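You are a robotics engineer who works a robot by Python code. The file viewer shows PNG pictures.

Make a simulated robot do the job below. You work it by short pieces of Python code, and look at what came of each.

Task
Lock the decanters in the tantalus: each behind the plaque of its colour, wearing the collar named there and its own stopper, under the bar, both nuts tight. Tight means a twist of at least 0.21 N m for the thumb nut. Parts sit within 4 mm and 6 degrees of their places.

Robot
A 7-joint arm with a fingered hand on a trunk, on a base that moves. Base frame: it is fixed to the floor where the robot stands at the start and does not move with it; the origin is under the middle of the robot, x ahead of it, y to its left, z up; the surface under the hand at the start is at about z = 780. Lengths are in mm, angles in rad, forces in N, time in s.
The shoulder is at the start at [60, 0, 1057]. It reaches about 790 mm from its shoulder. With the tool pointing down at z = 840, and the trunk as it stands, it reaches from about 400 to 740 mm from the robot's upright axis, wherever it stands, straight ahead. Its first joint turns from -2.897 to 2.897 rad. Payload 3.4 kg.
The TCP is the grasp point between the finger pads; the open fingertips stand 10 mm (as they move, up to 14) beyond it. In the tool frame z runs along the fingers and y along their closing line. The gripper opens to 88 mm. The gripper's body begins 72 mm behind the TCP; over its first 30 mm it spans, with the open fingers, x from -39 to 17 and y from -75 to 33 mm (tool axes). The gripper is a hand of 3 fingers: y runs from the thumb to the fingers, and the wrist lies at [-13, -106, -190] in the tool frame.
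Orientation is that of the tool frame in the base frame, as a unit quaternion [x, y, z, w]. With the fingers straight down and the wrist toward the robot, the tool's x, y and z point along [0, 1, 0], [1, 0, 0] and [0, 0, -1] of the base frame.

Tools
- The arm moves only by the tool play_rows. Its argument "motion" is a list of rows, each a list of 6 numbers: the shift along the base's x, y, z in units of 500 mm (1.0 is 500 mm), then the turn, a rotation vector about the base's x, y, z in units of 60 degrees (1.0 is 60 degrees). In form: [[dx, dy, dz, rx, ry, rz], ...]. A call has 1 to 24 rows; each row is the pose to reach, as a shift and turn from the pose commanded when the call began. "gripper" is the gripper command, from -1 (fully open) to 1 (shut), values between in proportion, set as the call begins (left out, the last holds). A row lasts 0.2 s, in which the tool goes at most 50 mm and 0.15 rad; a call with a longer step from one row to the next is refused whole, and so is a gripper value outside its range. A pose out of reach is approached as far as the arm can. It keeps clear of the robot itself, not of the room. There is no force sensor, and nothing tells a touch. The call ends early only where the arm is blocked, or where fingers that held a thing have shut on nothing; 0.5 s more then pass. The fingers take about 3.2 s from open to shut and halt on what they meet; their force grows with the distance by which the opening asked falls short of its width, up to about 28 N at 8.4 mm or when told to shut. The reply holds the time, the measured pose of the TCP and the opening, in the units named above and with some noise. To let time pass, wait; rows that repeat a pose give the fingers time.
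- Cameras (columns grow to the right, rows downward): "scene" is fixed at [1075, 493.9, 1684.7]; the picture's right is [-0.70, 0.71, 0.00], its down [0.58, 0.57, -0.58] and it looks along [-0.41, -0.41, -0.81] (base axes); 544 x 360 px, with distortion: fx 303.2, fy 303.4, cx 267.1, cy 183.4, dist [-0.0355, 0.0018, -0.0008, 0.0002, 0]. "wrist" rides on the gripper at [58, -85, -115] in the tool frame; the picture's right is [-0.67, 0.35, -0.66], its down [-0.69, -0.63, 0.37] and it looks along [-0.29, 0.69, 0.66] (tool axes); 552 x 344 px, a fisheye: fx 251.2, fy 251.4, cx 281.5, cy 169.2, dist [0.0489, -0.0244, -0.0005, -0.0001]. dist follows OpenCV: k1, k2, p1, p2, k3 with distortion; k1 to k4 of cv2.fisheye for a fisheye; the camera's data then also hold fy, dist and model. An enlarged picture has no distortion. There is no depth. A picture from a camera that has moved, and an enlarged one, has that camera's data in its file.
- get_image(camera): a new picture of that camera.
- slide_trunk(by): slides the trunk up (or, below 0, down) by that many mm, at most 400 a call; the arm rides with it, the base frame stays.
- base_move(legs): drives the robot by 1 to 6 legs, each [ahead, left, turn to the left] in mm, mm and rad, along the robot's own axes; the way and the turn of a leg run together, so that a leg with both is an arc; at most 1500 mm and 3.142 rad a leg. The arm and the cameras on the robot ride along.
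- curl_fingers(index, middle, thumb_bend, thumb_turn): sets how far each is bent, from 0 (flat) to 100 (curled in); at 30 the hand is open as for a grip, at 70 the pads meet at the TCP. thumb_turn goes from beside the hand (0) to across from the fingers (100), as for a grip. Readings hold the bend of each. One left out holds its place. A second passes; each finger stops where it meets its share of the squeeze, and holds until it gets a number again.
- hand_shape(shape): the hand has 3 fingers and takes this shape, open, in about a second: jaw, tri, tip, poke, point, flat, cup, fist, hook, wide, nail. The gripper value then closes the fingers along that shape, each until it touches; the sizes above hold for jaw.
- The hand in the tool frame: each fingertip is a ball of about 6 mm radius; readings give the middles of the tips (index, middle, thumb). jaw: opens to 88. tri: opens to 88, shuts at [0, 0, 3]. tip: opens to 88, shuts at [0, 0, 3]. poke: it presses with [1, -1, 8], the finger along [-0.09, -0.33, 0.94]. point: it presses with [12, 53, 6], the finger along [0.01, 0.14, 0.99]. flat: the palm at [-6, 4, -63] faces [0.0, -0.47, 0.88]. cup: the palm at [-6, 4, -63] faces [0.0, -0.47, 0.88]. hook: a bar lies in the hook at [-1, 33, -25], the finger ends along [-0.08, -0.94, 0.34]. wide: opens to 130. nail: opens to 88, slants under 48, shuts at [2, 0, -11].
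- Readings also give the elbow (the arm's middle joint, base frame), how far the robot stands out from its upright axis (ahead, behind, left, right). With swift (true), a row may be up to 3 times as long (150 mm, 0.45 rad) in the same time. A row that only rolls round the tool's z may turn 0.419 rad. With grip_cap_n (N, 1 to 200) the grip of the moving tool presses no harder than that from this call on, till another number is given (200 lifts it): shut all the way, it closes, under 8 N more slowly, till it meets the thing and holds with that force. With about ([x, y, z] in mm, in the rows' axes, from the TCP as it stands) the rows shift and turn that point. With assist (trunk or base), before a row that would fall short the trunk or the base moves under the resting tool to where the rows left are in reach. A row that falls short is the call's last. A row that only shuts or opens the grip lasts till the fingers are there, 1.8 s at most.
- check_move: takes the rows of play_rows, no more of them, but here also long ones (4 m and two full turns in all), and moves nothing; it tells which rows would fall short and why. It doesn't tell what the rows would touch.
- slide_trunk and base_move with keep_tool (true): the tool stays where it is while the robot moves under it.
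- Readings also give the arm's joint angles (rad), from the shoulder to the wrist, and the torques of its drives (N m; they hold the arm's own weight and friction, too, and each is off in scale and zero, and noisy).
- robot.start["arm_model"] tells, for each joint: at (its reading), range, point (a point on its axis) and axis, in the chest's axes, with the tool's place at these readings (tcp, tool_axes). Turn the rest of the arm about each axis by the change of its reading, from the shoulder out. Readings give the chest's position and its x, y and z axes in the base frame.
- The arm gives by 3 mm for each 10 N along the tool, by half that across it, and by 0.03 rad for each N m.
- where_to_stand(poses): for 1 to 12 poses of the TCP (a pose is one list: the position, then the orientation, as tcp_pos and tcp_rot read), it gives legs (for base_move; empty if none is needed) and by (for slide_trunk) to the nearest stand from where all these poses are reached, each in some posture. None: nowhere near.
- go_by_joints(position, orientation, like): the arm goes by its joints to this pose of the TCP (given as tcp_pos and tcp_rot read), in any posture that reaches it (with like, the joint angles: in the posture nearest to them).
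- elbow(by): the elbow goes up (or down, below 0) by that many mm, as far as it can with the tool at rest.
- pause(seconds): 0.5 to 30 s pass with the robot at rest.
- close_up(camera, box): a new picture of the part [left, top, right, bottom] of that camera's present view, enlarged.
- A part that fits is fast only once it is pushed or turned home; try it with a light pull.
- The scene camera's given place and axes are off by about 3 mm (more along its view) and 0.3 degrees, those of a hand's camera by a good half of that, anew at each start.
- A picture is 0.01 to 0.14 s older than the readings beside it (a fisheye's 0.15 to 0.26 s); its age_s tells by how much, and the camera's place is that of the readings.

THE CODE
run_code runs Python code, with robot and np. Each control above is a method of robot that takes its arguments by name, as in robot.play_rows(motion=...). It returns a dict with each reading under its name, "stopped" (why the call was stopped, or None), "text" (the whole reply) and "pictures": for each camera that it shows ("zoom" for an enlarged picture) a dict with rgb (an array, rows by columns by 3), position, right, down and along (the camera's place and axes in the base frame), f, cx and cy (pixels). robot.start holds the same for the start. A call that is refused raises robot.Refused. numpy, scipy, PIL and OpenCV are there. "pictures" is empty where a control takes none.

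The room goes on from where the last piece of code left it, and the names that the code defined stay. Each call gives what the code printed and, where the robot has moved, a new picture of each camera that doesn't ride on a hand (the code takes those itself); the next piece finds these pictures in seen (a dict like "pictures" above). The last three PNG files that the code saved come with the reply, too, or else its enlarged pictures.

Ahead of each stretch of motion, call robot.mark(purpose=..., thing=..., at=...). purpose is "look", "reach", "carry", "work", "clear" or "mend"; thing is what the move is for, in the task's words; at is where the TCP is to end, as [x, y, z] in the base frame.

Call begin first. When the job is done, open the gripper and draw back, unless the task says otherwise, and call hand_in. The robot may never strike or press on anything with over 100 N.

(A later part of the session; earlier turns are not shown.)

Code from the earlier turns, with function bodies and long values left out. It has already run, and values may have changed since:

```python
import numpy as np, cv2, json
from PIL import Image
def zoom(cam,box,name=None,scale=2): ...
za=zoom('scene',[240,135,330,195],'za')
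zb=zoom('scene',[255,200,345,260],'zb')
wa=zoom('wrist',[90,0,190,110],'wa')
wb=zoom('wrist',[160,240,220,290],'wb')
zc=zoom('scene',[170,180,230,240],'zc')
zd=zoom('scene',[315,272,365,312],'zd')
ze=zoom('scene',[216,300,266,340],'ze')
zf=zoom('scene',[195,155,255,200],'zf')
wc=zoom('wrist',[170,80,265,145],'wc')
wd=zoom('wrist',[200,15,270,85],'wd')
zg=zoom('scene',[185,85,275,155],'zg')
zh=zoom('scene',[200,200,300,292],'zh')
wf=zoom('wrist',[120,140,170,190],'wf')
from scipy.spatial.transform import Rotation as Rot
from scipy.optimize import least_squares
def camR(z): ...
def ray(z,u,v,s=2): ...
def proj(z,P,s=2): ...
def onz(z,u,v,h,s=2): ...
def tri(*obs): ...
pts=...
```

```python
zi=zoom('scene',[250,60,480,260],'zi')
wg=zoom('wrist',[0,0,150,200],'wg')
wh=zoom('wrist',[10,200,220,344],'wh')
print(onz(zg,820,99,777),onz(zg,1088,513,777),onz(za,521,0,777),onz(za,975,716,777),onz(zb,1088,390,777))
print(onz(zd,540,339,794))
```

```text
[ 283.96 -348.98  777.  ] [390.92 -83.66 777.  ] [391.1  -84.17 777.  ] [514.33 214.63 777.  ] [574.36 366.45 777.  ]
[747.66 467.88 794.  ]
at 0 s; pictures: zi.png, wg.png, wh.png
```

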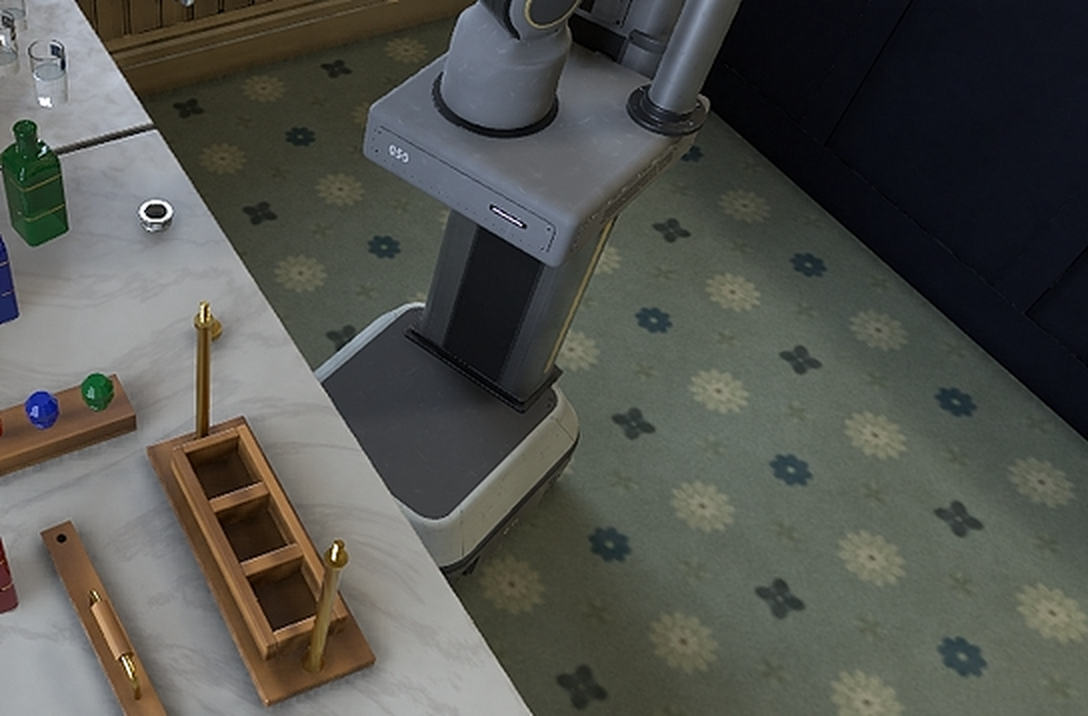

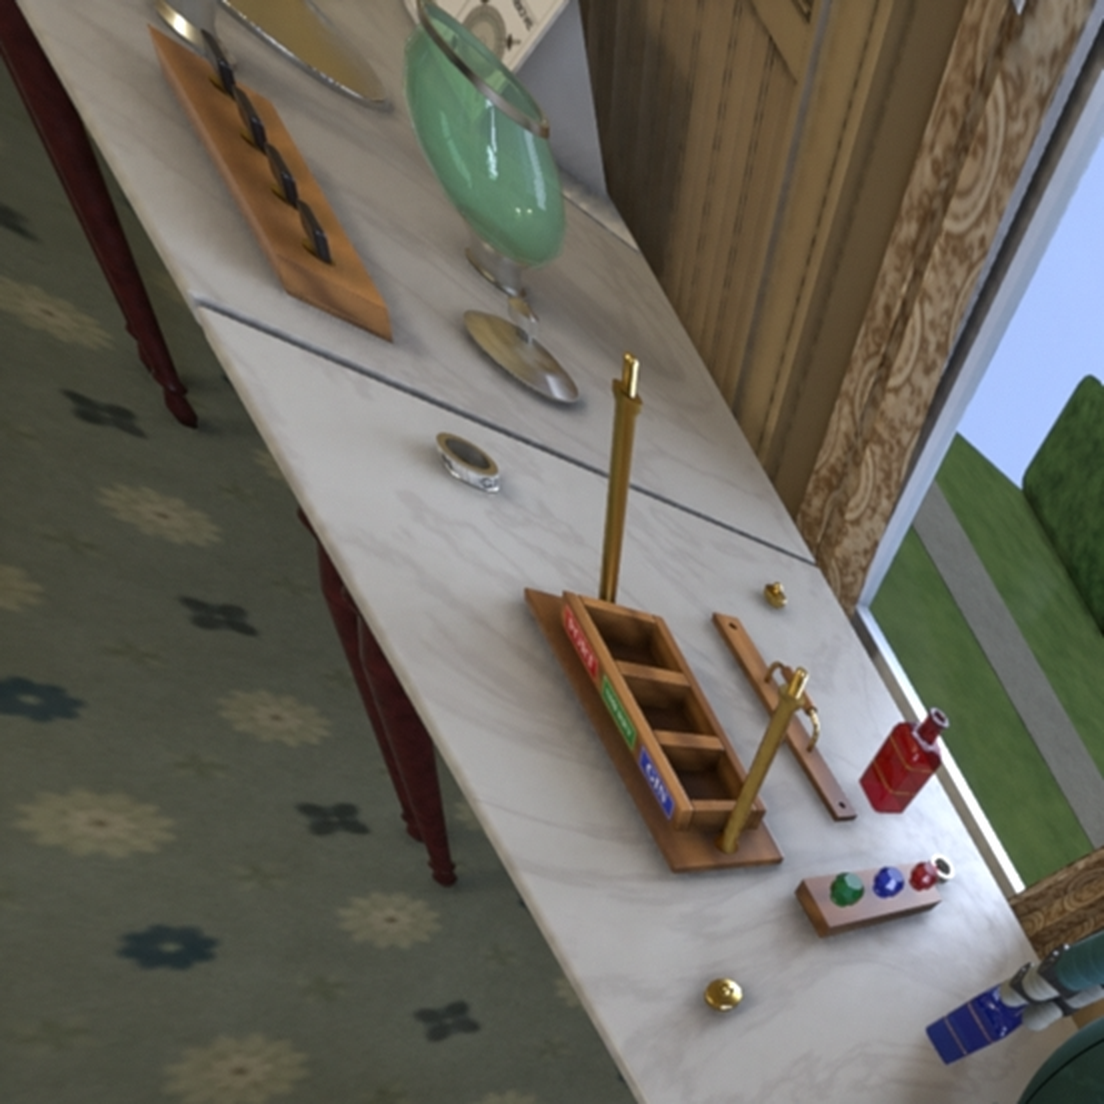

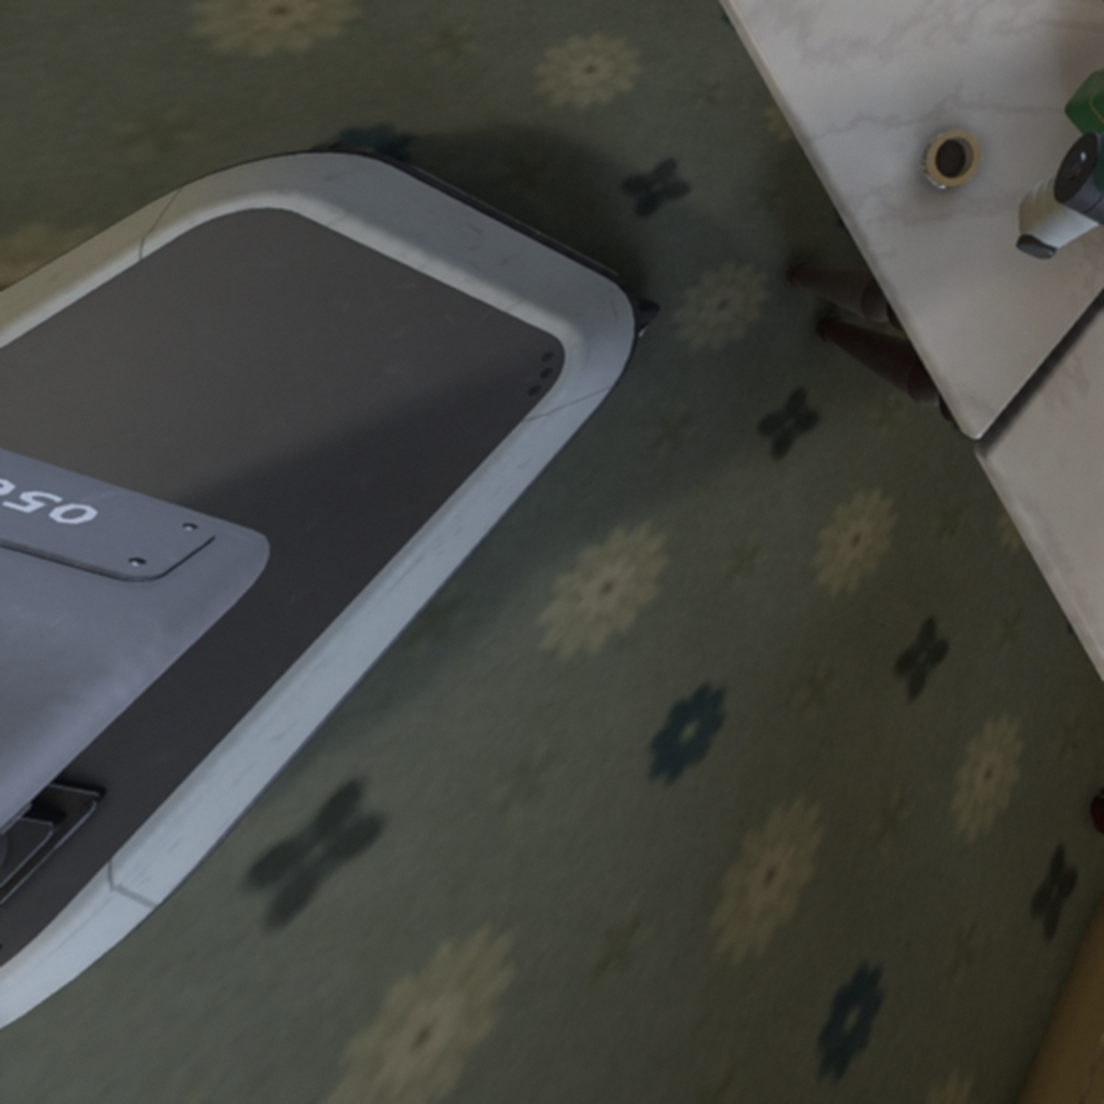

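```python
AM=robot.start['arm_model']
q0=np.array(AM['at']); QR=np.array(AM['range']); AP=np.array(AM['point']); AX=np.array(AM['axis']); AX/=np.linalg.norm(AX,axis=1)[:,None]
T0=np.array(AM['tcp']); R0=np.array(AM['tool_axes']).T
def rodr(a,t):
    K=np.array([[0,-a[2],a[1]],[a[2],0,-a[0]],[-a[1],a[0],0]]); return np.eye(3)+np.sin(t)*K+(1-np.cos(t))*K@K
def fk(q,full=False):
    R=np.eye(3);t=np.zeros(3);ps=[];ax=[]
    for i in range(7):
        ps.append(R@AP[i]+t);ax.append(R@AX[i])
        Ri=rodr(AX[i],q[i]-q0[i]); t=t+R@(AP[i]-Ri@AP[i]); R=R@Ri
    if full: return R@T0+t,R@R0,np.array(ps),np.array(ax)
    return R@T0+t,R@R0
RD=np.array([[0,1,0],[1,0,0],[0,0,-1.]])
def Rz(a): return rodr([0,0,1],np.radians(a))
def ik(p,R,q,n=60):
    q=q.copy()
    for it in range(n):
        P,Q,ps,ax=fk(q,True)
        e=np.r_[(p-P)/300,Rot.from_matrix(R@Q.T).as_rotvec()]
        J=np.vstack([np.cross(ax,P-ps).T/300,ax.T])
        mid=QR.mean(1);hw=(QR[:,1]-QR[:,0])/2
        Ji=J.T@np.linalg.inv(J@J.T+1e-3*np.eye(6))
        g=-((q-mid)/hw)**5*0.3
        dq=Ji@e+(np.eye(7)-Ji@J)@g*(it<n-10)
        m=np.abs(dq).max()
        if m>.3:dq*=.3/m
        q=np.clip(q+dq,QR[:,0],QR[:,1])
        if np.linalg.norm(e)<1e-3 and it>6:break
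    return q,np.linalg.norm(e)
TA=-23.2
U=Rz(TA)@[1,0,0];V=Rz(TA)@[0,1,0]
def uv(P): P=np.array(P,float); return np.array([P[:2]@U[:2],P[:2]@V[:2]])
things={'blue':onz(zg,278,335,927),'green':onz(zg,440,93,927),'red':[876.7,23.3,927],'cS':[853.7,-104.6,788],'cP':[402.6,-229.6,788],'cG':[747.7,467.9,788],'nL':[1000.5,320.2,790],'nR':onz(wf,604,510,800),'bar':[834,159,820],'pR':[615.5,57.8,1010],'pL':onz(zb,650,150,1003),'mid':[666.5,176.5,930],'stR':[769,-97,830]}
for k,P in things.items(): print(k,np.array(P),uv(P))
print('legs',uv(onz(wg,443,880,0)),uv(onz(wh,795,273,0)))
print('chest',onz(zi,372,108,880),onz(zi,565,225,880),onz(wh,268,548,860))
for su in (110,150,180):
  for dz in (0,-100):
    sv=330
    print('stand',su,sv,dz)
    for k,P in things.items():
        a=uv(P)-[su,sv]; p=np.r_[a,P[2]-1056.3-dz]
        qq,e=ik(p,RD,q0,100)
        rng=[]
        for sg in(-1,1):
            q=qq;last=None
            for y in range(0,181,10):
                q,e2=ik(p,Rz(sg*y)@RD,q,30)
                if e2>3e-3:break
                last=sg*y
            rng.append(last)
        print('  ',k,p,qq,round(e,3),rng)
```

```text
blue [ 641.8  -254.34  927.  ] [690.1   19.06]
green [ 513.94 -315.93  927.  ] [596.84 -87.92]
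red [876.7  23.3 927. ] [796.63 366.78]
cS [ 853.7 -104.6  788. ] [825.87 240.17]
cP [ 402.6 -229.6  788. ] [460.49 -52.43]
cG [747.7 467.9 788. ] [502.91 724.61]
nL [1000.5  320.2  790. ] [793.45 688.45]
nR [492.92 -52.45 800.  ] [473.72 145.98]
bar [834 159 820] [703.92 474.69]
pR [ 615.5   57.8 1010. ] [542.96 295.6 ]
pL [ 718.69  296.13 1003.  ] [543.92 555.31]
mid [666.5 176.5 930. ] [543.07 424.79]
stR [769 -97 830] [745.03 213.79]
legs [423.6  757.54] [ 443.67 -176.77]
chest [165.02 -97.94 880.  ] [175.44 178.44 880.  ] [180.42 -97.96 860.  ]
stand 110 330 0
   blue [ 580.1  -310.94 -129.3 ] [ 0.52  0.89 -0.26  1.06  0.83  0.82 -1.1 ] 0.0 [-100, 20]
   green [ 486.84 -417.92 -129.3 ] [ 0.74  0.97 -0.39  0.95  0.99  1.03 -1.35] 0.0 [-120, 20]
   red [ 686.63   36.78 -129.3 ] [-0.05  0.86  0.    1.09 -0.06  0.54  0.08] 0.0 [-50, 50]
   cS [ 715.87  -89.83 -268.3 ] [ 0.1   1.38 -0.26  0.63  0.58  0.54 -0.48] 0.0 [-40, 10]
   cP [ 350.49 -382.43 -268.3 ] [ 0.81  0.9  -0.42  1.63  1.4   0.87 -2.12] 0.0 [-180, 80]
   cG [ 392.91  394.61 -268.3 ] [ 1.39 -1.23  2.14  1.58  0.68  0.47  0.76] 0.0 [-50, 140]
   nL [ 683.45  358.45 -266.3 ] [-0.45  1.45  0.43  0.53 -1.07  0.72  1.04] 0.166 [None, None]
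   nR [ 363.72 -184.02 -256.3 ] [ 0.33  0.52 -0.45  2.35  1.93  0.65 -2.5 ] 0.001 [-180, 180]
   bar [ 593.92  144.69 -236.3 ] [-0.52  0.82 -0.29  1.59 -0.14  0.14  0.52] 0.0 [-80, 100]
   pR [432.96 -34.4  -46.3 ] [ 0.37 -0.21  0.18  2.27  0.34  0.45 -0.44] 0.0 [-180, 160]
   pL [433.92 225.31 -53.3 ] [ 1.18 -0.37  1.69  2.    0.01  0.54  0.62] 0.0 [-110, 150]
   mid [ 433.07   94.79 -126.3 ] [ 1.34 -0.16  1.6   2.35 -0.18  0.16  0.48] 0.0 [-180, 180]
   stR [ 635.03 -116.21 -226.3 ] [ 0.21  0.9  -0.08  1.37  0.73  0.32 -0.87] 0.0 [-90, 60]
stand 110 330 -100
   blue [ 580.1  -310.94  -29.3 ] [ 0.54  0.82 -0.28  0.85  0.7   1.04 -0.9 ] 0.0 [-90, 10]
   green [ 486.84 -417.92  -29.3 ] [ 0.78  0.92 -0.41  0.71  0.9   1.25 -1.14] 0.0 [-110, 10]
   red [686.63  36.78 -29.3 ] [ 0.02  0.79  0.15  0.9  -0.18  0.82  0.12] 0.0 [-40, 30]
   cS [ 715.87  -89.83 -168.3 ] [ 0.13  1.15 -0.15  0.72  0.37  0.66 -0.36] 0.001 [-40, 10]
   cP [ 350.49 -382.43 -168.3 ] [ 0.74  0.66 -0.5   1.67  1.19  0.96 -1.89] 0.0 [-180, 90]
   cG [ 392.91  394.61 -168.3 ] [ 1.33 -1.01  2.02  1.62  0.52  0.62  0.75] 0.001 [-70, 160]
   nL [ 683.45  358.45 -166.3 ] [-0.51  1.46  0.58  0.2  -1.01  1.    0.77] 0.177 [None, None]
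   nR [ 363.72 -184.02 -156.3 ] [ 0.3   0.11 -0.49  2.38  1.26  0.51 -1.87] 0.0 [-180, 180]
   bar [ 593.92  144.69 -136.3 ] [-0.12  0.59  0.24  1.59 -0.75  0.44  0.87] 0.0 [-80, 100]
   pR [432.96 -34.4   53.7 ] [ 0.4  -0.3   0.19  2.02  0.25  0.79 -0.33] 0.0 [-140, 130]
   pL [433.92 225.31  46.7 ] [ 0.91 -0.24  1.42  1.77 -0.13  0.85  0.63] 0.001 [-90, 150]
   mid [433.07  94.79 -26.3 ] [ 0.56 -0.29  0.76  2.2   0.09  0.52  0.18] 0.0 [-140, 170]
   stR [ 635.03 -116.21 -126.3 ] [ 0.21  0.7  -0.08  1.35  0.45  0.5  -0.59] 0.0 [-90, 50]
stand 150 330 0
   blue [ 540.1  -310.94 -129.3 ] [ 0.53  0.76 -0.27  1.3   0.9   0.77 -1.25] 0.0 [-120, 40]
   green [ 446.84 -417.92 -129.3 ] [ 0.75  0.86 -0.42  1.15  1.04  1.03 -1.49] 0.0 [-140, 30]
   red [ 646.63   36.78 -129.3 ] [-0.04  0.69  0.02  1.38 -0.1   0.43  0.12] 0.0 [-80, 70]
   cS [ 675.87  -89.83 -268.3 ] [ 0.11  1.14 -0.16  1.08  0.7   0.35 -0.72] 0.0 [-70, 40]
   cP [ 310.49 -382.43 -268.3 ] [ 0.83  0.88 -0.48  1.71  1.43  0.94 -2.23] 0.001 [-180, 130]
   cG [ 352.91  394.61 -268.3 ] [ 1.24 -1.23  2.1   1.69  0.72  0.48  0.79] 0.001 [-60, 20]
   nL [ 643.45  358.45 -266.3 ] [-0.51  1.56  0.6   0.33 -1.17  0.87  0.97] 0.09 [None, None]
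   nR [ 323.72 -184.02 -256.3 ] [ 0.28  0.5  -0.6   2.46  1.92  0.75 -2.58] 0.001 [-20, 180]
   bar [ 553.92  144.69 -236.3 ] [-0.66  0.74 -0.39  1.79 -0.01  0.05  0.45] 0.001 [-110, 120]
   pR [392.96 -34.4  -46.3 ] [ 0.37 -0.37  0.14  2.41  0.4   0.49 -0.51] 0.0 [-180, 180]
   pL [393.92 225.31 -53.3 ] [ 0.85 -0.49  1.4   2.13  0.21  0.56  0.51] 0.0 [-120, 180]
   mid [ 393.07   94.79 -126.3 ] [ 0.79 -0.29  1.09  2.5   0.25  0.17  0.13] 0.0 [-180, 180]
   stR [ 595.03 -116.21 -226.3 ] [ 0.29  0.77  0.    1.6   0.88  0.23 -1.1 ] 0.0 [-110, 80]
stand 150 330 -100
   blue [ 540.1  -310.94  -29.3 ] [ 0.53  0.65 -0.3   1.13  0.74  0.98 -1.03] 0.0 [-110, 30]
   green [ 446.84 -417.92  -29.3 ] [ 0.76  0.78 -0.45  0.97  0.93  1.22 -1.28] 0.0 [-130, 20]
   red [646.63  36.78 -29.3 ] [ 0.07  0.58  0.19  1.23 -0.21  0.7   0.17] 0.0 [-60, 60]
   cS [ 675.87  -89.83 -168.3 ] [ 0.13  0.92 -0.12  1.13  0.42  0.49 -0.48] 0.0 [-70, 40]
   cP [ 310.49 -382.43 -168.3 ] [ 0.76  0.63 -0.57  1.75  1.21  1.01 -1.99] 0.0 [-180, 110]
   cG [ 352.91  394.61 -168.3 ] [ 1.16 -1.03  1.94  1.72  0.57  0.64  0.78] 0.0 [-80, 180]
   nL [ 643.45  358.45 -166.3 ] [-0.49  1.34  0.57  0.43 -1.06  0.99  0.91] 0.059 [None, None]
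   nR [ 323.72 -184.02 -156.3 ] [ 0.24  0.01 -0.66  2.48  1.21  0.53 -1.94] 0.0 [-10, 180]
   bar [ 553.92  144.69 -136.3 ] [-0.02  0.48  0.37  1.79 -0.95  0.43  1.09] 0.0 [-100, 120]
   pR [392.96 -34.4   53.7 ] [ 0.41 -0.45  0.15  2.15  0.29  0.83 -0.38] 0.0 [-140, 130]
   pL [393.92 225.31  46.7 ] [ 0.7  -0.47  1.14  1.9   0.15  0.87  0.47] 0.0 [-90, 160]
   mid [393.07  94.79 -26.3 ] [ 0.47 -0.47  0.67  2.33  0.27  0.56  0.06] 0.0 [-150, 180]
   stR [ 595.03 -116.21 -126.3 ] [ 0.24  0.56 -0.06  1.58  0.52  0.42 -0.7 ] 0.0 [-110, 70]
stand 180 330 0
   blue [ 510.1  -310.94 -129.3 ] [ 0.54  0.67 -0.3   1.44  0.95  0.76 -1.36] 0.0 [-140, 50]
   green [ 416.84 -417.92 -129.3 ] [ 0.76  0.8  -0.45  1.27  1.07  1.04 -1.58] 0.0 [-150, 40]
   red [ 616.63   36.78 -129.3 ] [-0.03  0.58  0.03  1.56 -0.14  0.36  0.16] 0.0 [-90, 90]
   cS [ 645.87  -89.83 -268.3 ] [ 0.15  1.02 -0.09  1.3   0.79  0.25 -0.89] 0.0 [-80, 50]
   cP [ 280.49 -382.43 -268.3 ] [ 0.86  0.87 -0.52  1.76  1.44  0.98 -2.29] 0.0 [-180, 130]
   cG [ 322.91  394.61 -268.3 ] [ 1.13 -1.24  2.07  1.75  0.74  0.5   0.83] 0.0 [-70, 30]
   nL [ 613.45  358.45 -266.3 ] [-0.49  1.49  0.68  0.5  -1.33  0.88  1.11] 0.001 [0, 50]
   nR [ 293.72 -184.02 -256.3 ] [ 0.23  0.53 -0.74  2.52  1.9   0.85 -2.63] 0.001 [0, 180]
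   bar [ 523.92  144.69 -236.3 ] [-0.75  0.68 -0.45  1.93  0.39 -0.    0.08] 0.0 [-130, 150]
   pR [362.96 -34.4  -46.3 ] [ 0.37 -0.5   0.11  2.51  0.42  0.53 -0.55] 0.0 [-180, 180]
   pL [363.92 225.31 -53.3 ] [ 0.69 -0.61  1.27  2.21  0.33  0.6   0.45] 0.0 [-130, 180]
   mid [ 363.07   94.79 -126.3 ] [ 0.55 -0.4   0.89  2.57  0.38  0.19  0.05] 0.083 [None, None]
   stR [ 565.03 -116.21 -226.3 ] [ 0.39  0.69  0.09  1.75  1.04  0.16 -1.32] 0.0 [-130, 90]
stand 180 330 -100
   blue [ 510.1  -310.94  -29.3 ] [ 0.53  0.56 -0.33  1.29  0.77  0.95 -1.12] 0.0 [-120, 40]
   green [ 416.84 -417.92  -29.3 ] [ 0.76  0.7  -0.49  1.1   0.95  1.22 -1.37] 0.0 [-140, 30]
   red [616.63  36.78 -29.3 ] [ 0.12  0.46  0.23  1.42 -0.23  0.63  0.2 ] 0.0 [-80, 70]
   cS [ 645.87  -89.83 -168.3 ] [ 0.15  0.79 -0.09  1.34  0.47  0.4  -0.57] 0.0 [-90, 60]
   cP [ 280.49 -382.43 -168.3 ] [ 0.78  0.62 -0.62  1.8   1.22  1.06 -2.06] 0.0 [-180, 130]
   cG [ 322.91  394.61 -168.3 ] [ 1.04 -1.05  1.89  1.78  0.6   0.66  0.8 ] 0.0 [-90, 180]
   nL [ 613.45  358.45 -166.3 ] [-0.44  1.28  0.73  0.61 -1.26  1.01  1.05] 0.0 [0, 60]
   nR [ 293.72 -184.02 -156.3 ] [ 0.2  -0.07 -0.79  2.55  1.11  0.54 -1.95] 0.0 [0, 180]
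   bar [ 523.92  144.69 -136.3 ] [ 0.13  0.42  0.56  1.92 -1.12  0.45  1.26] 0.001 [-120, 150]
   pR [362.96 -34.4   53.7 ] [ 0.41 -0.57  0.12  2.23  0.31  0.87 -0.41] 0.0 [-150, 140]
   pL [363.92 225.31  46.7 ] [ 0.6  -0.6   1.04  1.97  0.27  0.91  0.41] 0.0 [-100, 170]
   mid [363.07  94.79 -26.3 ] [ 0.41 -0.62  0.62  2.43  0.36  0.61  0.01] 0.0 [-150, 180]
   stR [ 565.03 -116.21 -126.3 ] [ 0.27  0.46 -0.05  1.73  0.59  0.38 -0.79] 0.0 [-130, 90]
at 0 s; pictures: none, as the robot has not moved
```

```python
# extra pictures from this pose for calibration
w0_pl=zoom('wrist',[100,0,160,40]); w0_b=zoom('wrist',[110,60,180,115])
def show(r):
    for k in ('stopped','time','tcp_pos','tcp_rot','width','bend','fingertips','joint angles','joint torques','robot x, y, heading','chest position'): print(k,r.get(k))
d=150*U+385*V; th=np.radians(TA)
A=np.array([[np.sin(th)/th,-(1-np.cos(th))/th],[(1-np.cos(th))/th,np.sin(th)/th]])
al=np.linalg.solve(A,d[:2]); print(d,al)
robot.mark(purpose='reach',thing='decanters',at=(d+Rz(TA)@[367,-164,1115]).tolist())
r=robot.base_move(legs=[[float(al[0]),float(al[1]),float(th)]])
print(r['text'])
def wimg(name='w'):
    w=robot.get_image(camera='wrist')['pictures']['wrist']
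    Image.fromarray(w['rgb']).resize((1104,688),Image.LANCZOS).save(name+'.png'); return w
w1=wimg()
```

```text
[289.54 294.78   0.  ] [225.89 349.36]
time: 2.8
tcp_pos: [558.3, 1.7, 1117.6]
tcp_rot: [0.832, 0.554, 0.0, 0.001]
width: 87.7
shape: jaw
bend: [30.0, 30.0, 30.0, 97.0]
fingertips: [[6.1, 48.5, 2.7], [-9.0, 49.2, 3.0], [0.0, -49.6, 1.4]]
joint angles: [0.457, -0.305, -0.211, 2.009, 0.401, 0.944, -0.831]
joint torques: [-0.23, -4.39, 0.83, -4.58, 0.23, -0.21, 0.06]
elbow: [304.0, 301.0, 1316.5]
trunk travel left (down, up): [-530.0, 60.0]
robot x, y, heading: [284.2, 291.8, -0.402]
stands out: [432.0, 278.0, 263.0, 276.0]
chest position: [283.4, 295.2, 1056.0]
chest axes: [[0.9224, -0.3863, 0.0006], [0.3863, 0.9224, -0.0005], [-0.0004, 0.0007, 1.0]]
at 3 s; pictures: scene, w.png
```

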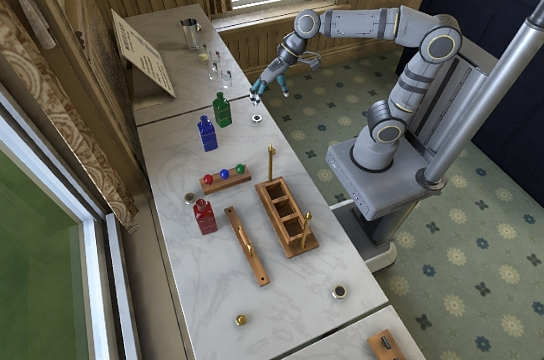

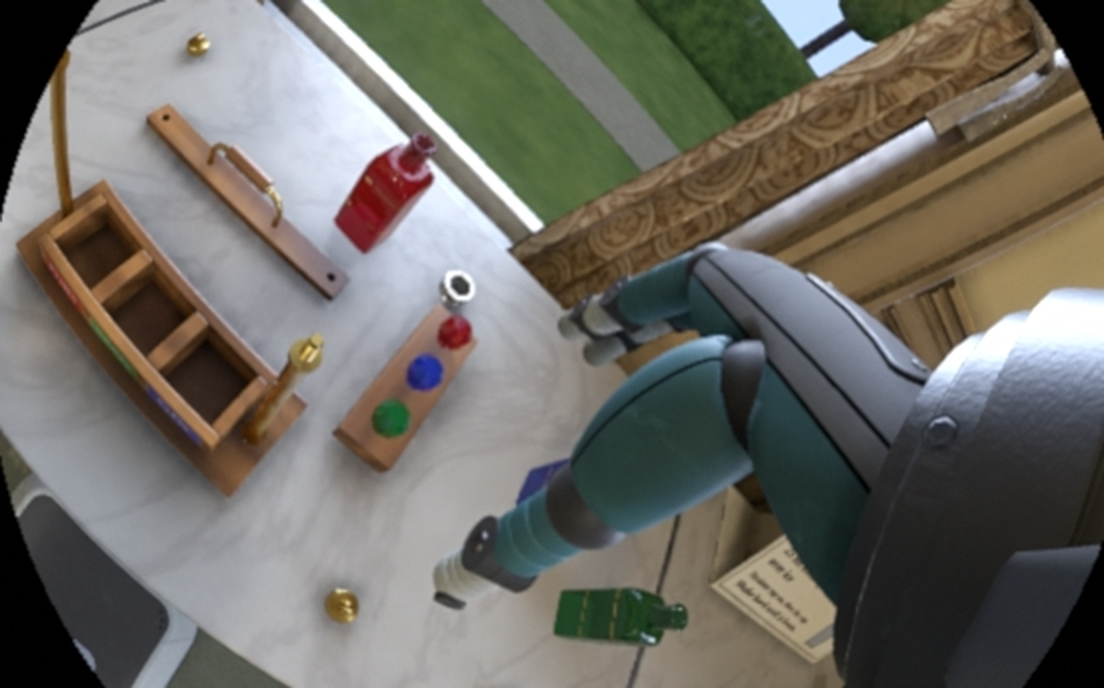

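```python
last=r
xa=zoom('wrist',[60,140,175,255],'xa')
xb=zoom('wrist',[160,125,255,240],'xb')
xc=zoom('wrist',[10,80,110,180],'xc')
print({k:v for k,v in xa.items() if k!='rgb'})
```

```text
{'position': array([ 502.3,   87.5, 1232.2]), 'right': array([ 0.06, -0.75,  0.66]), 'down': array([-0.85, -0.39, -0.36]), 'along': array([ 0.53, -0.53, -0.66]), 'f': 703.2, 'cx': 867.7, 'cy': 162.4, 'age_s': 0.189}
at 3 s; pictures: xa.png, xb.png, xc.png
```

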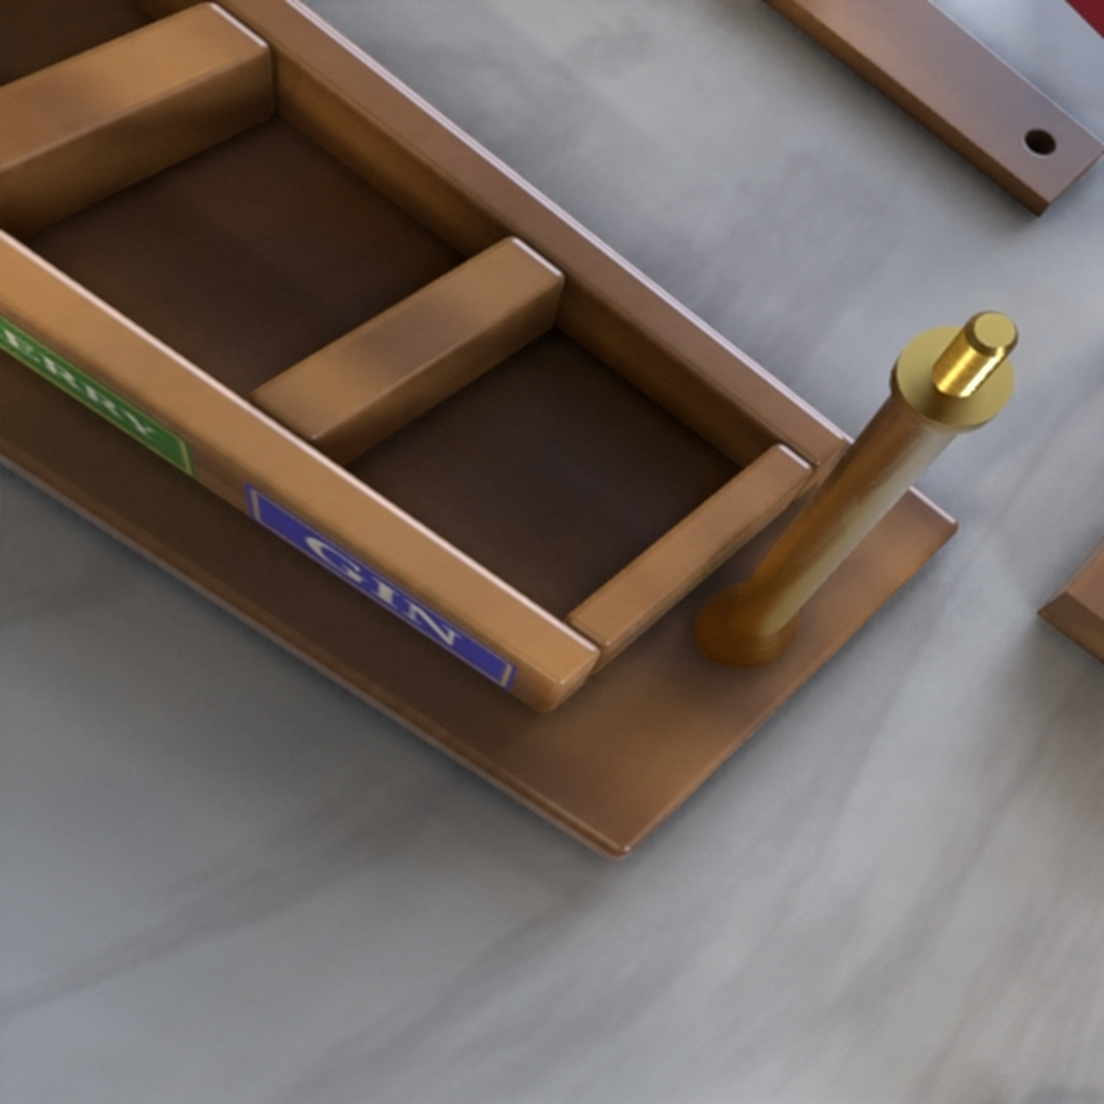

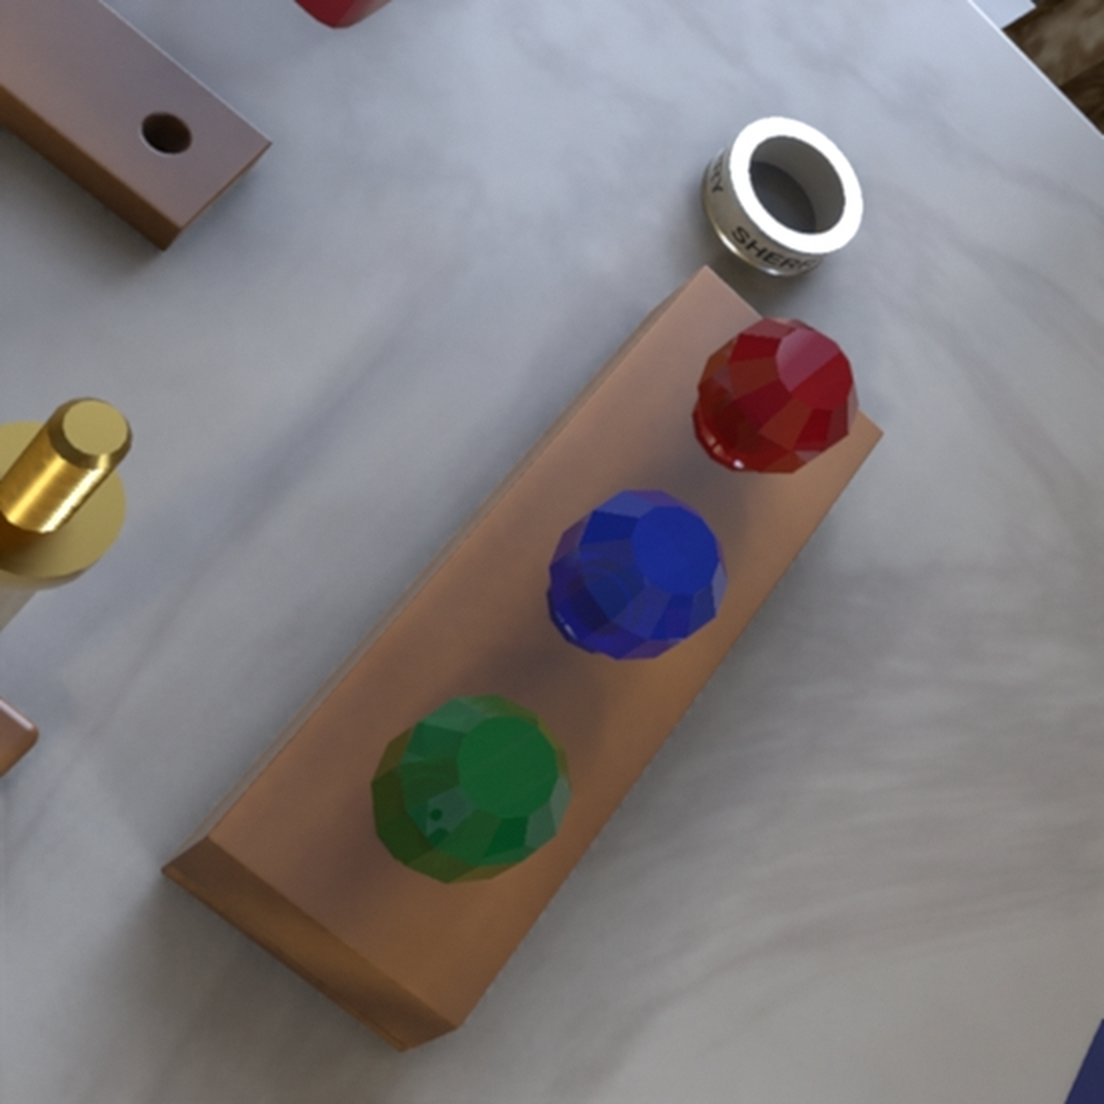

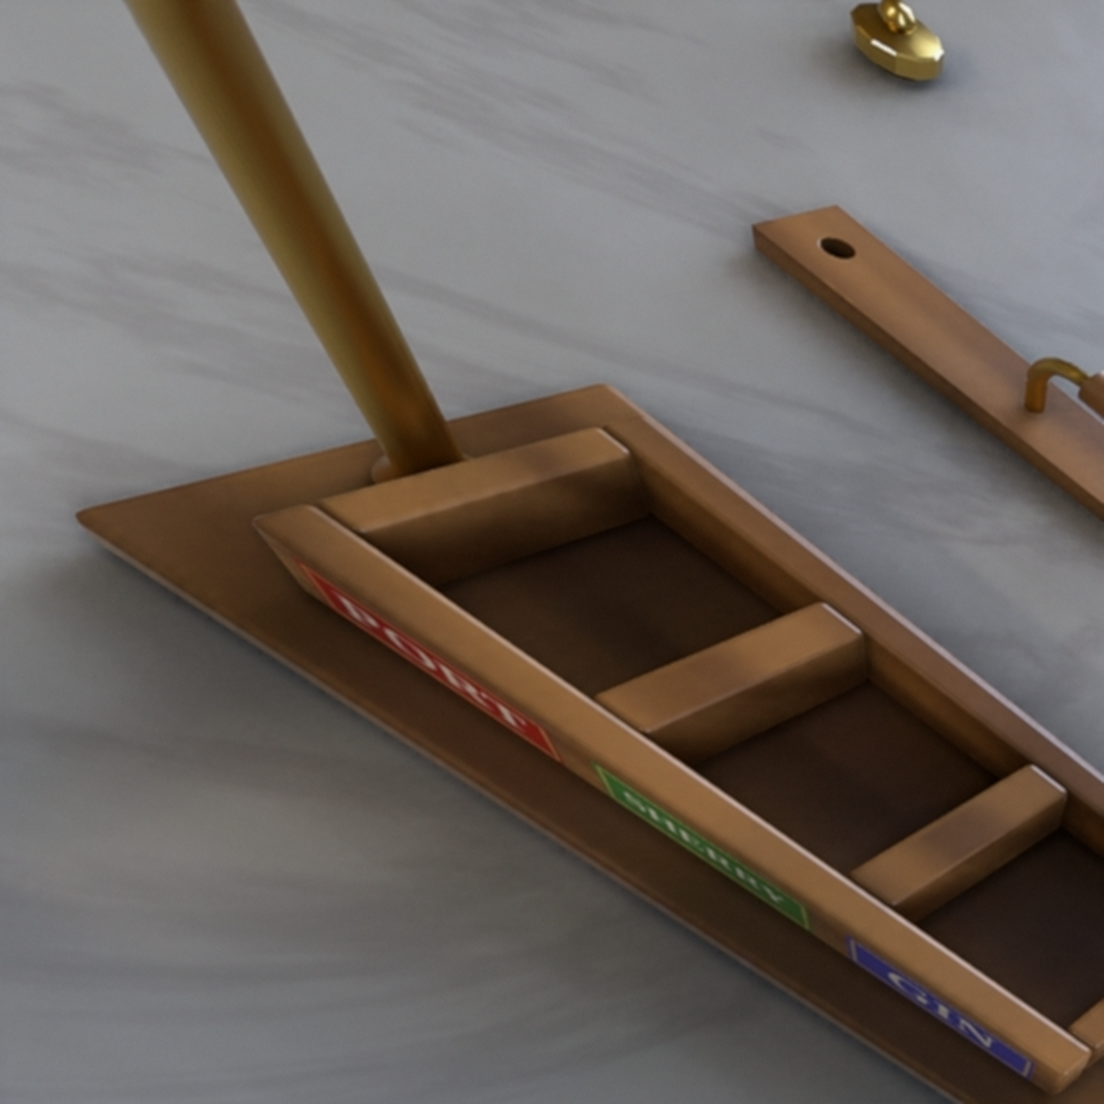

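```python
xd=zoom('wrist',[158,60,228,130],'xd')
xe=zoom('wrist',[272,275,348,340],'xe')
xf=zoom('wrist',[68,45,180,155],'xf')
```

```text
at 3 s; pictures: xd.png, xe.png, xf.png
```

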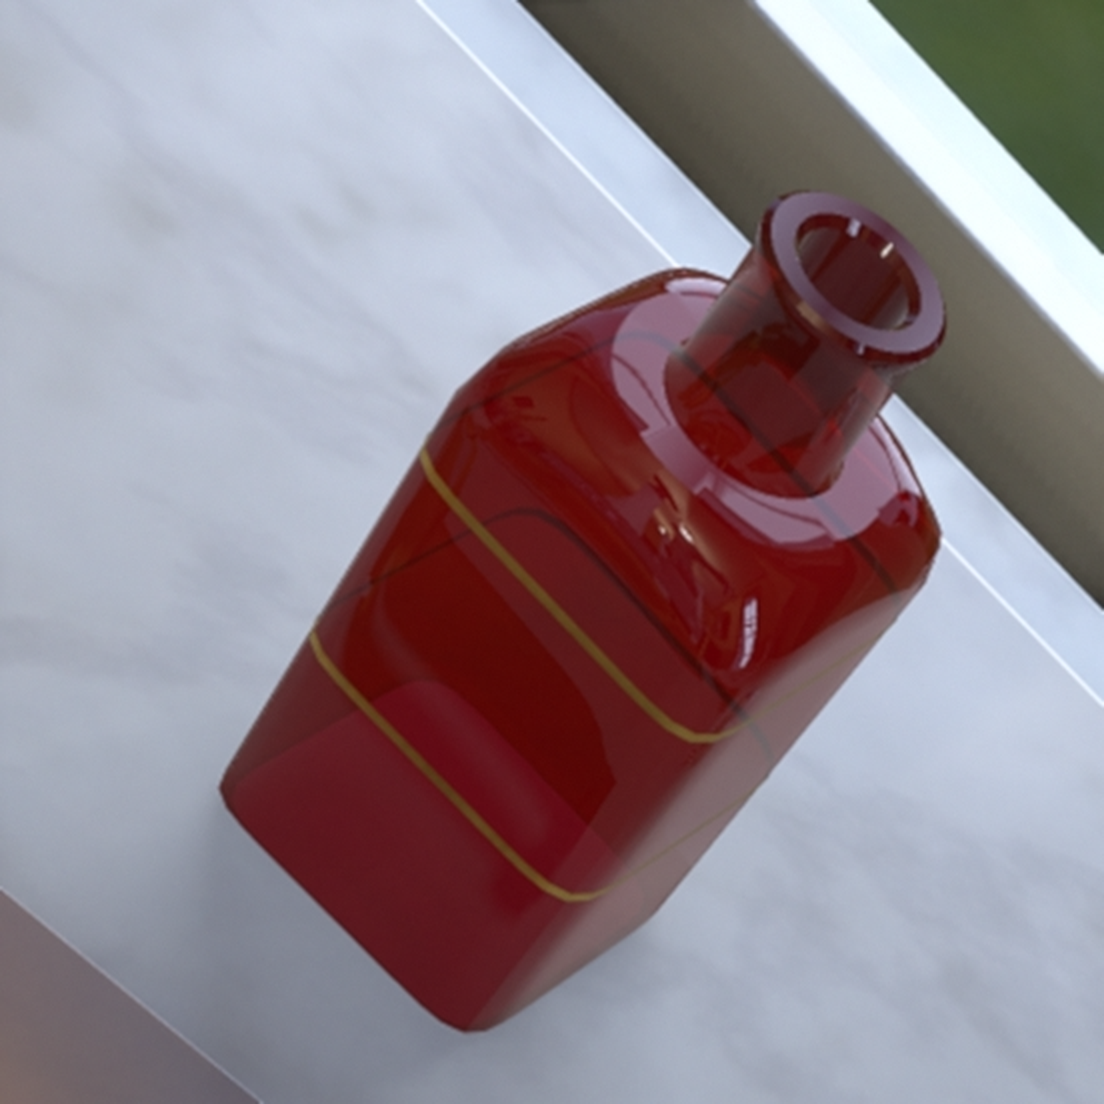

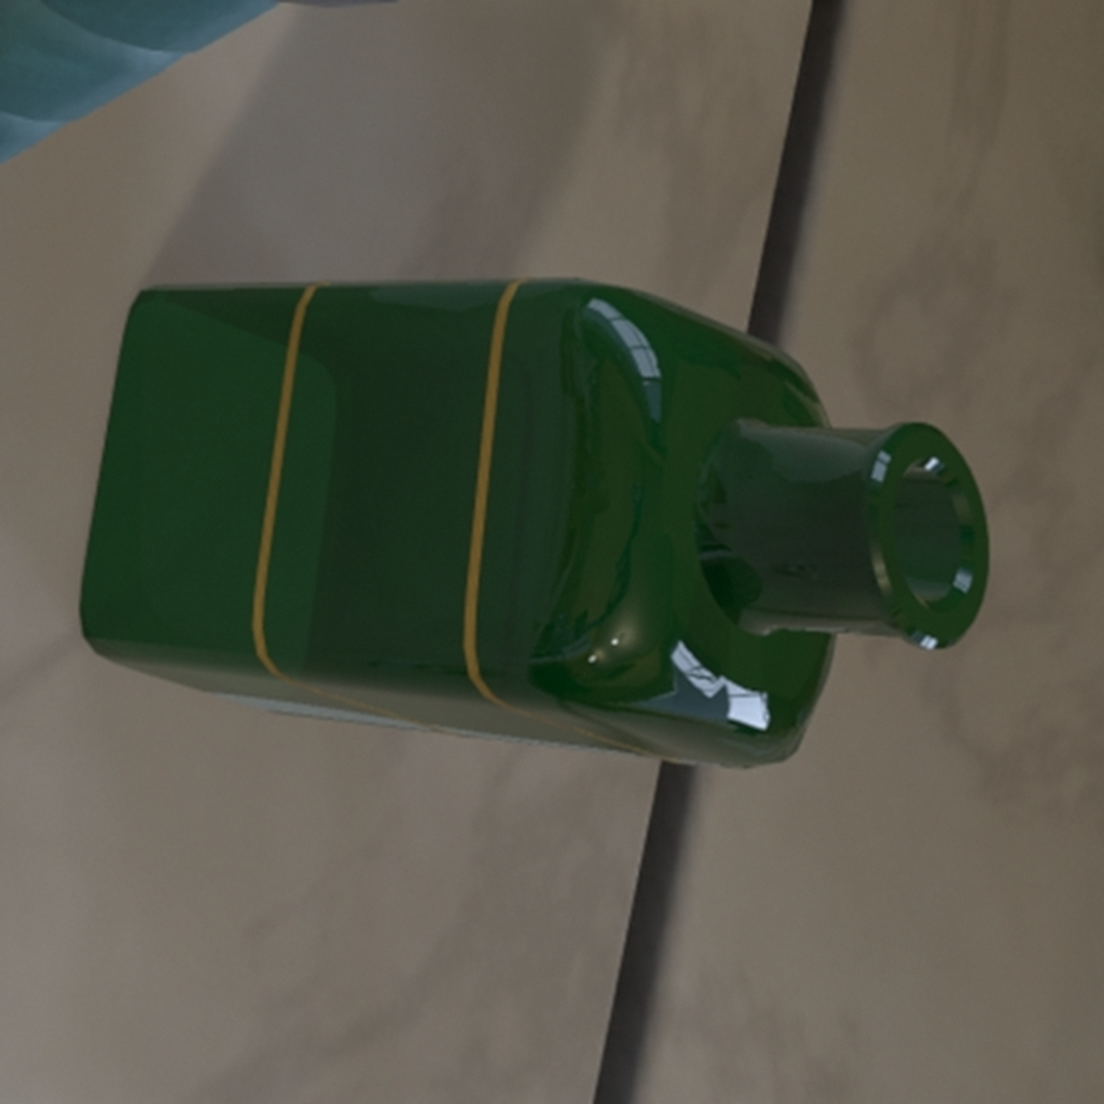

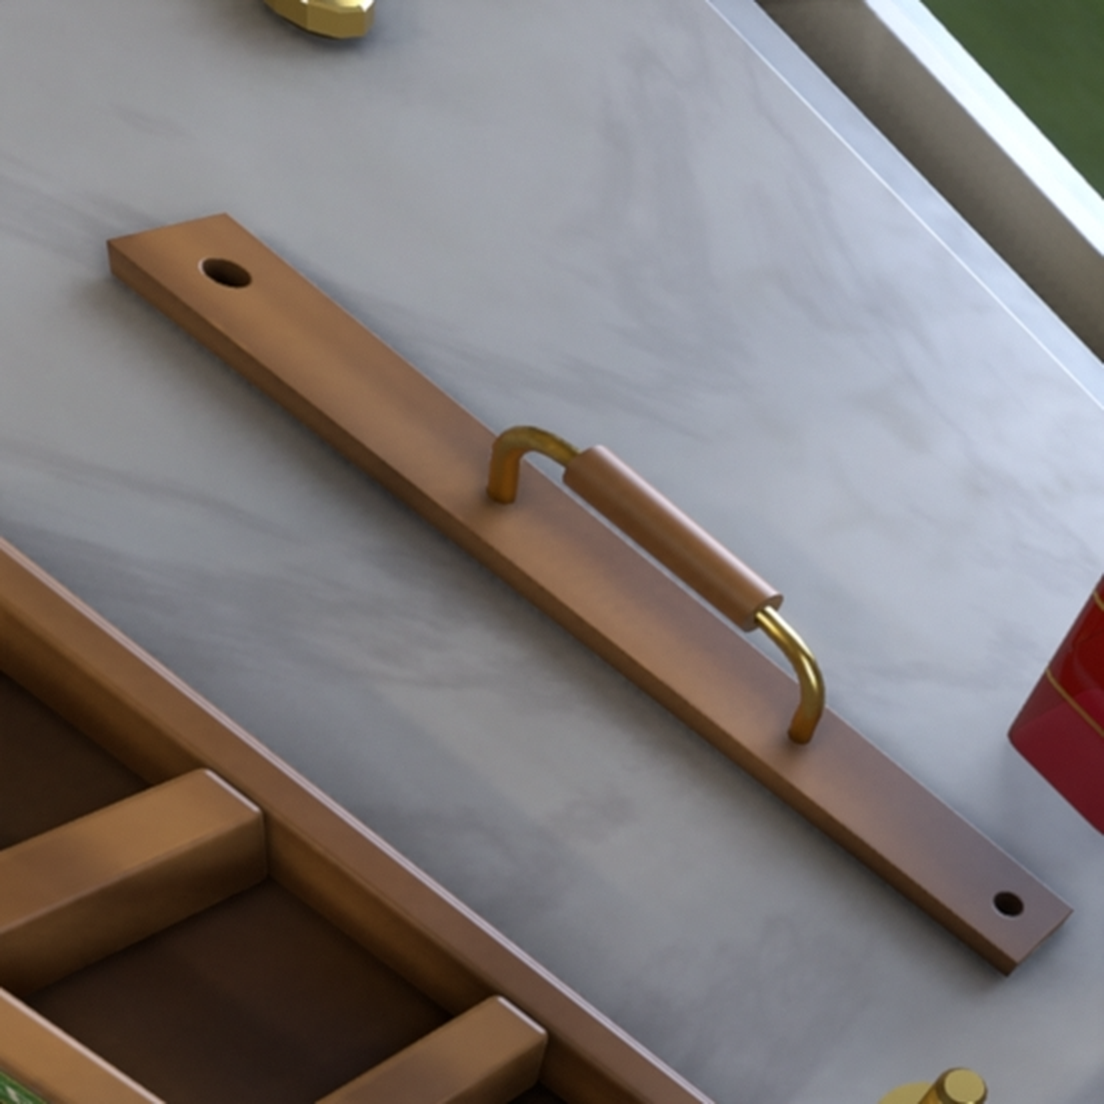

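```python
pts['postR_top']+=[(xa,993,331),(xb,95,427)]
pts['postR_sh']+=[(xa,954,376)]
pts['base_nearR']+=[(xa,624,851)]
pts['base_farR']+=[(xa,957,524)]
pts['barholeR']+=[(xb,166,133),(xf,1008,903)]
pts['barholeL']+=[(xf,225,272)]
pts['bar_nearR']+=[(xb,181,229)]
pts['bar_farR']+=[(xb,271,144)]
pts['bar_nearL']=[(zh,698,631),(wa,765,258),(xf,107,241)]
pts['bar_farL']=[(zh,624,668),(wa,841,276),(xf,226,212)]
pts['redmouth']+=[(xd,857,273)]
pts['greenmouth']=[(zg,440,93),(xe,932,533)]
pts['stG']+=[(xb,508,767)];pts['stB']+=[(xb,676,548)];pts['stR']+=[(xb,814,368)]
pts['rack1']+=[(xb,461,1026)];pts['rack2']+=[(xb,209,836)];pts['rack3']+=[(xb,883,433)];pts['rack2b']+=[(xb,162,871)]
pts['rack4']=[(zf,204,582),(xb,707,264)]
pts['colSherry']+=[(xb,796,185)]
def vid(z): return 'S' if abs(z['position'][2]-1684.7)<.01 else tuple(np.round(np.r_[z['position'],z['along']],4))
CAL={'S':np.zeros(6),'M':np.zeros(6)}
def orth(R):
    u,s,vt=np.linalg.svd(R);return u@vt
def cor(z,C=None):
    C=CAL if C is None else C
    R=orth(camR(z));p=np.array(z['position'],float);v=vid(z)
    e=C['S'] if v=='S' else C['M']+C.get(v,np.zeros(6))
    p=p+R@e[:3];R=R@Rot.from_rotvec(e[3:]/1000).as_matrix()
    o=dict(z);o.update(position=p,right=R[:,0],down=R[:,1],along=R[:,2]);return o
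level=[['barholeR','barholeL','bar_nearR','bar_farR','bar_nearL','bar_farL'],['stG','stB','stR'],['rack1','rack2','rack3','rack4'],['colSherry','colPort'],['redmouth','greenmouth']]
loose={'base_nearR','base_farR','base_nearL','box_nearR','box_farR','box_nearL','box_farL','postR_sh','nutL'}
PT={}
def bundle(verbose=True,sp=0.6,sr=1.2):
    global CAL,PT
    names=list(pts);views=sorted({vid(z) for k in names for z,_,_ in pts[k]}-{'S'})
    keys=['S','M']+views
    X0=np.r_[np.concatenate([CAL.get(k,np.zeros(6)) for k in keys]),np.concatenate([tri(*[(cor(z),u,v) for z,u,v in pts[k]])[0] for k in names])]
    O=[(i,z,u,v) for i,k in enumerate(names) for z,u,v in pts[k]]
    pi=np.array([o[0] for o in O]);vi=np.array([keys.index(vid(o[1])) for o in O])
    Rs=np.array([orth(camR(o[1])) for o in O]);ps=np.array([o[1]['position'] for o in O])
    f=np.array([o[1]['f'] for o in O]);c=np.array([[o[1]['cx'],o[1]['cy']] for o in O]);m=(np.array([o[2:] for o in O],float)+.5)/2-.5
    sg=np.array([2. if names[o[0]] in loose else .6 for o in O])
    def res(X):
        E=X[:6*len(keys)].reshape(-1,6);P=X[6*len(keys):].reshape(-1,3)
        e=E[vi]+(vi>0)[:,None]*E[1]
        q=np.einsum('nji,nj->ni',Rs,P[pi]-ps)-e[:,:3]
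        q=Rot.from_rotvec(-e[:,3:]/1000).apply(q)
        r=[((q[:,:2]/q[:,2:]*f[:,None]+c-m)/sg[:,None]).ravel(),E[0]/[2.5,2.5,4,4,4,4],E[1]/[1.5,1.5,2.2,2.4,2.4,2.4],(E[2:]/[sp,sp,sp,sr,sr,sr]).ravel()]
        for g in level:
            zz=np.array([P[names.index(k),2] for k in g]);r.append((zz-zz.mean())/.15)
        return np.concatenate(r)
    s=least_squares(res,X0,loss='soft_l1',f_scale=2)
    CAL={k:s.x[6*i:6*i+6] for i,k in enumerate(keys)}
    P=s.x[6*len(keys):].reshape(-1,3);PT=dict(zip(names,P))
    sd=np.sqrt(np.diag(np.linalg.inv(s.jac.T@s.jac)))
    rr=np.linalg.norm(s.fun[:2*len(O)].reshape(-1,2),axis=1)*sg
    for i,k in enumerate(keys): print(k if isinstance(k,str) else np.array(k[:3]),CAL[k],sd[6*i:6*i+6] if i<2 else '')
    for i,k in enumerate(names):
        if verbose is True or (verbose and k in verbose): print(k,P[i],sd[6*len(keys)+3*i:][:3],'res',rr[pi==i])
bundle()
```

```text
S [ 0.47  1.74 -3.41  5.35 -1.96 -0.5 ] [1.87 1.87 3.22 1.39 1.5  1.78]
M [ 1.01  0.69  1.36  0.04 -0.54  2.71] [1.42 1.37 1.86 1.52 1.44 1.57]
[ 281.9 -106.5 1231.1] [ 0.14 -0.35 -0.01 -0.44 -0.57 -0.72] 
[ 502.3   87.5 1232.2] [0.01 0.47 0.11 0.45 0.43 1.52] 
postR_top [ 613.94   54.72 1004.45] [1.4  1.45 1.84] res [0.45 1.45 0.62 0.77]
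postR_sh [614.01  54.93 983.2 ] [1.53 1.53 2.03] res [0.2  0.79 0.51]
base_nearR [557.8   58.41 792.38] [1.63 1.64 2.59] res [0.32 0.3  0.35]
base_farR [656.32  16.17 792.46] [1.69 1.65 2.61] res [0.09 0.25 0.23]
base_nearL [675.66 331.89 792.32] [1.86 2.15 2.5 ] res [0.08 0.06]
box_nearR [584.06  84.64 826.33] [1.77 1.76 2.47] res [0.06 0.04]
box_farR [657.08  53.7  827.66] [1.8  1.75 2.51] res [0.24 0.24]
box_nearL [674.21 293.73 827.42] [1.83 2.05 2.4 ] res [0.37 0.28]
box_farL [747.49 263.16 827.48] [1.86 2.   2.47] res [0.07 0.07]
barholeR [789.99  33.98 790.41] [1.58 1.52 2.21] res [0.53 0.21 0.17 0.45]
barholeL [876.56 279.61 790.41] [1.81 1.94 2.21] res [0.85 0.27 0.28]
bar_nearR [769.78  24.48 790.38] [1.56 1.51 2.21] res [0.29 0.54 0.56]
bar_farR [799.07  13.88 790.29] [1.6  1.51 2.21] res [0.77 0.08 0.6 ]
redmouth [876.21  20.84 928.8 ] [1.64 1.49 1.99] res [0.21 0.43 0.28]
stG [657.68 -53.94 843.23] [1.46 1.42 2.1 ] res [0.37 0.57 0.29]
stB [713.5  -76.8  843.29] [1.49 1.42 2.11] res [0.54 0.49 0.6 ]
stR [768.66 -99.34 843.24] [1.54 1.44 2.11] res [0.29 0.71 0.88]
rack1 [619.57 -70.33 806.61] [1.47 1.43 2.18] res [0.53 0.37 0.97]
rack2 [641.97 -15.48 806.62] [1.47 1.45 2.17] res [0.1  0.41 0.4 ]
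rack3 [ 785.44 -138.5   806.53] [1.59 1.46 2.18] res [0.51 0.33 0.43]
rack2b [641.95 -15.76 779.02] [1.49 1.47 2.23] res [0.25 0.42 0.27]
colSherry [ 852.83 -107.07  794.84] [1.69 1.49 2.26] res [0.58 0.4  0.45]
colPort [ 402.39 -229.95  794.86] [1.64 1.53 2.27] res [0.93 0.2 ]
nutL [1000.36  318.05  802.17] [2.1  2.12 2.79] res [0.14 0.34]
bar_nearL [866.95 299.34 790.32] [1.8  1.98 2.21] res [0.41 0.34 0.22]
bar_farL [896.88 289.14 790.36] [1.85 1.97 2.21] res [0.09 0.34 0.19]
greenmouth [ 510.61 -323.68  928.75] [1.62 1.72 2.  ] res [0.48 0.12]
rack4 [808.1  -83.24 806.66] [1.6  1.49 2.18] res [0.79 1.14]
at 3 s; pictures: none, as the robot has not moved
```

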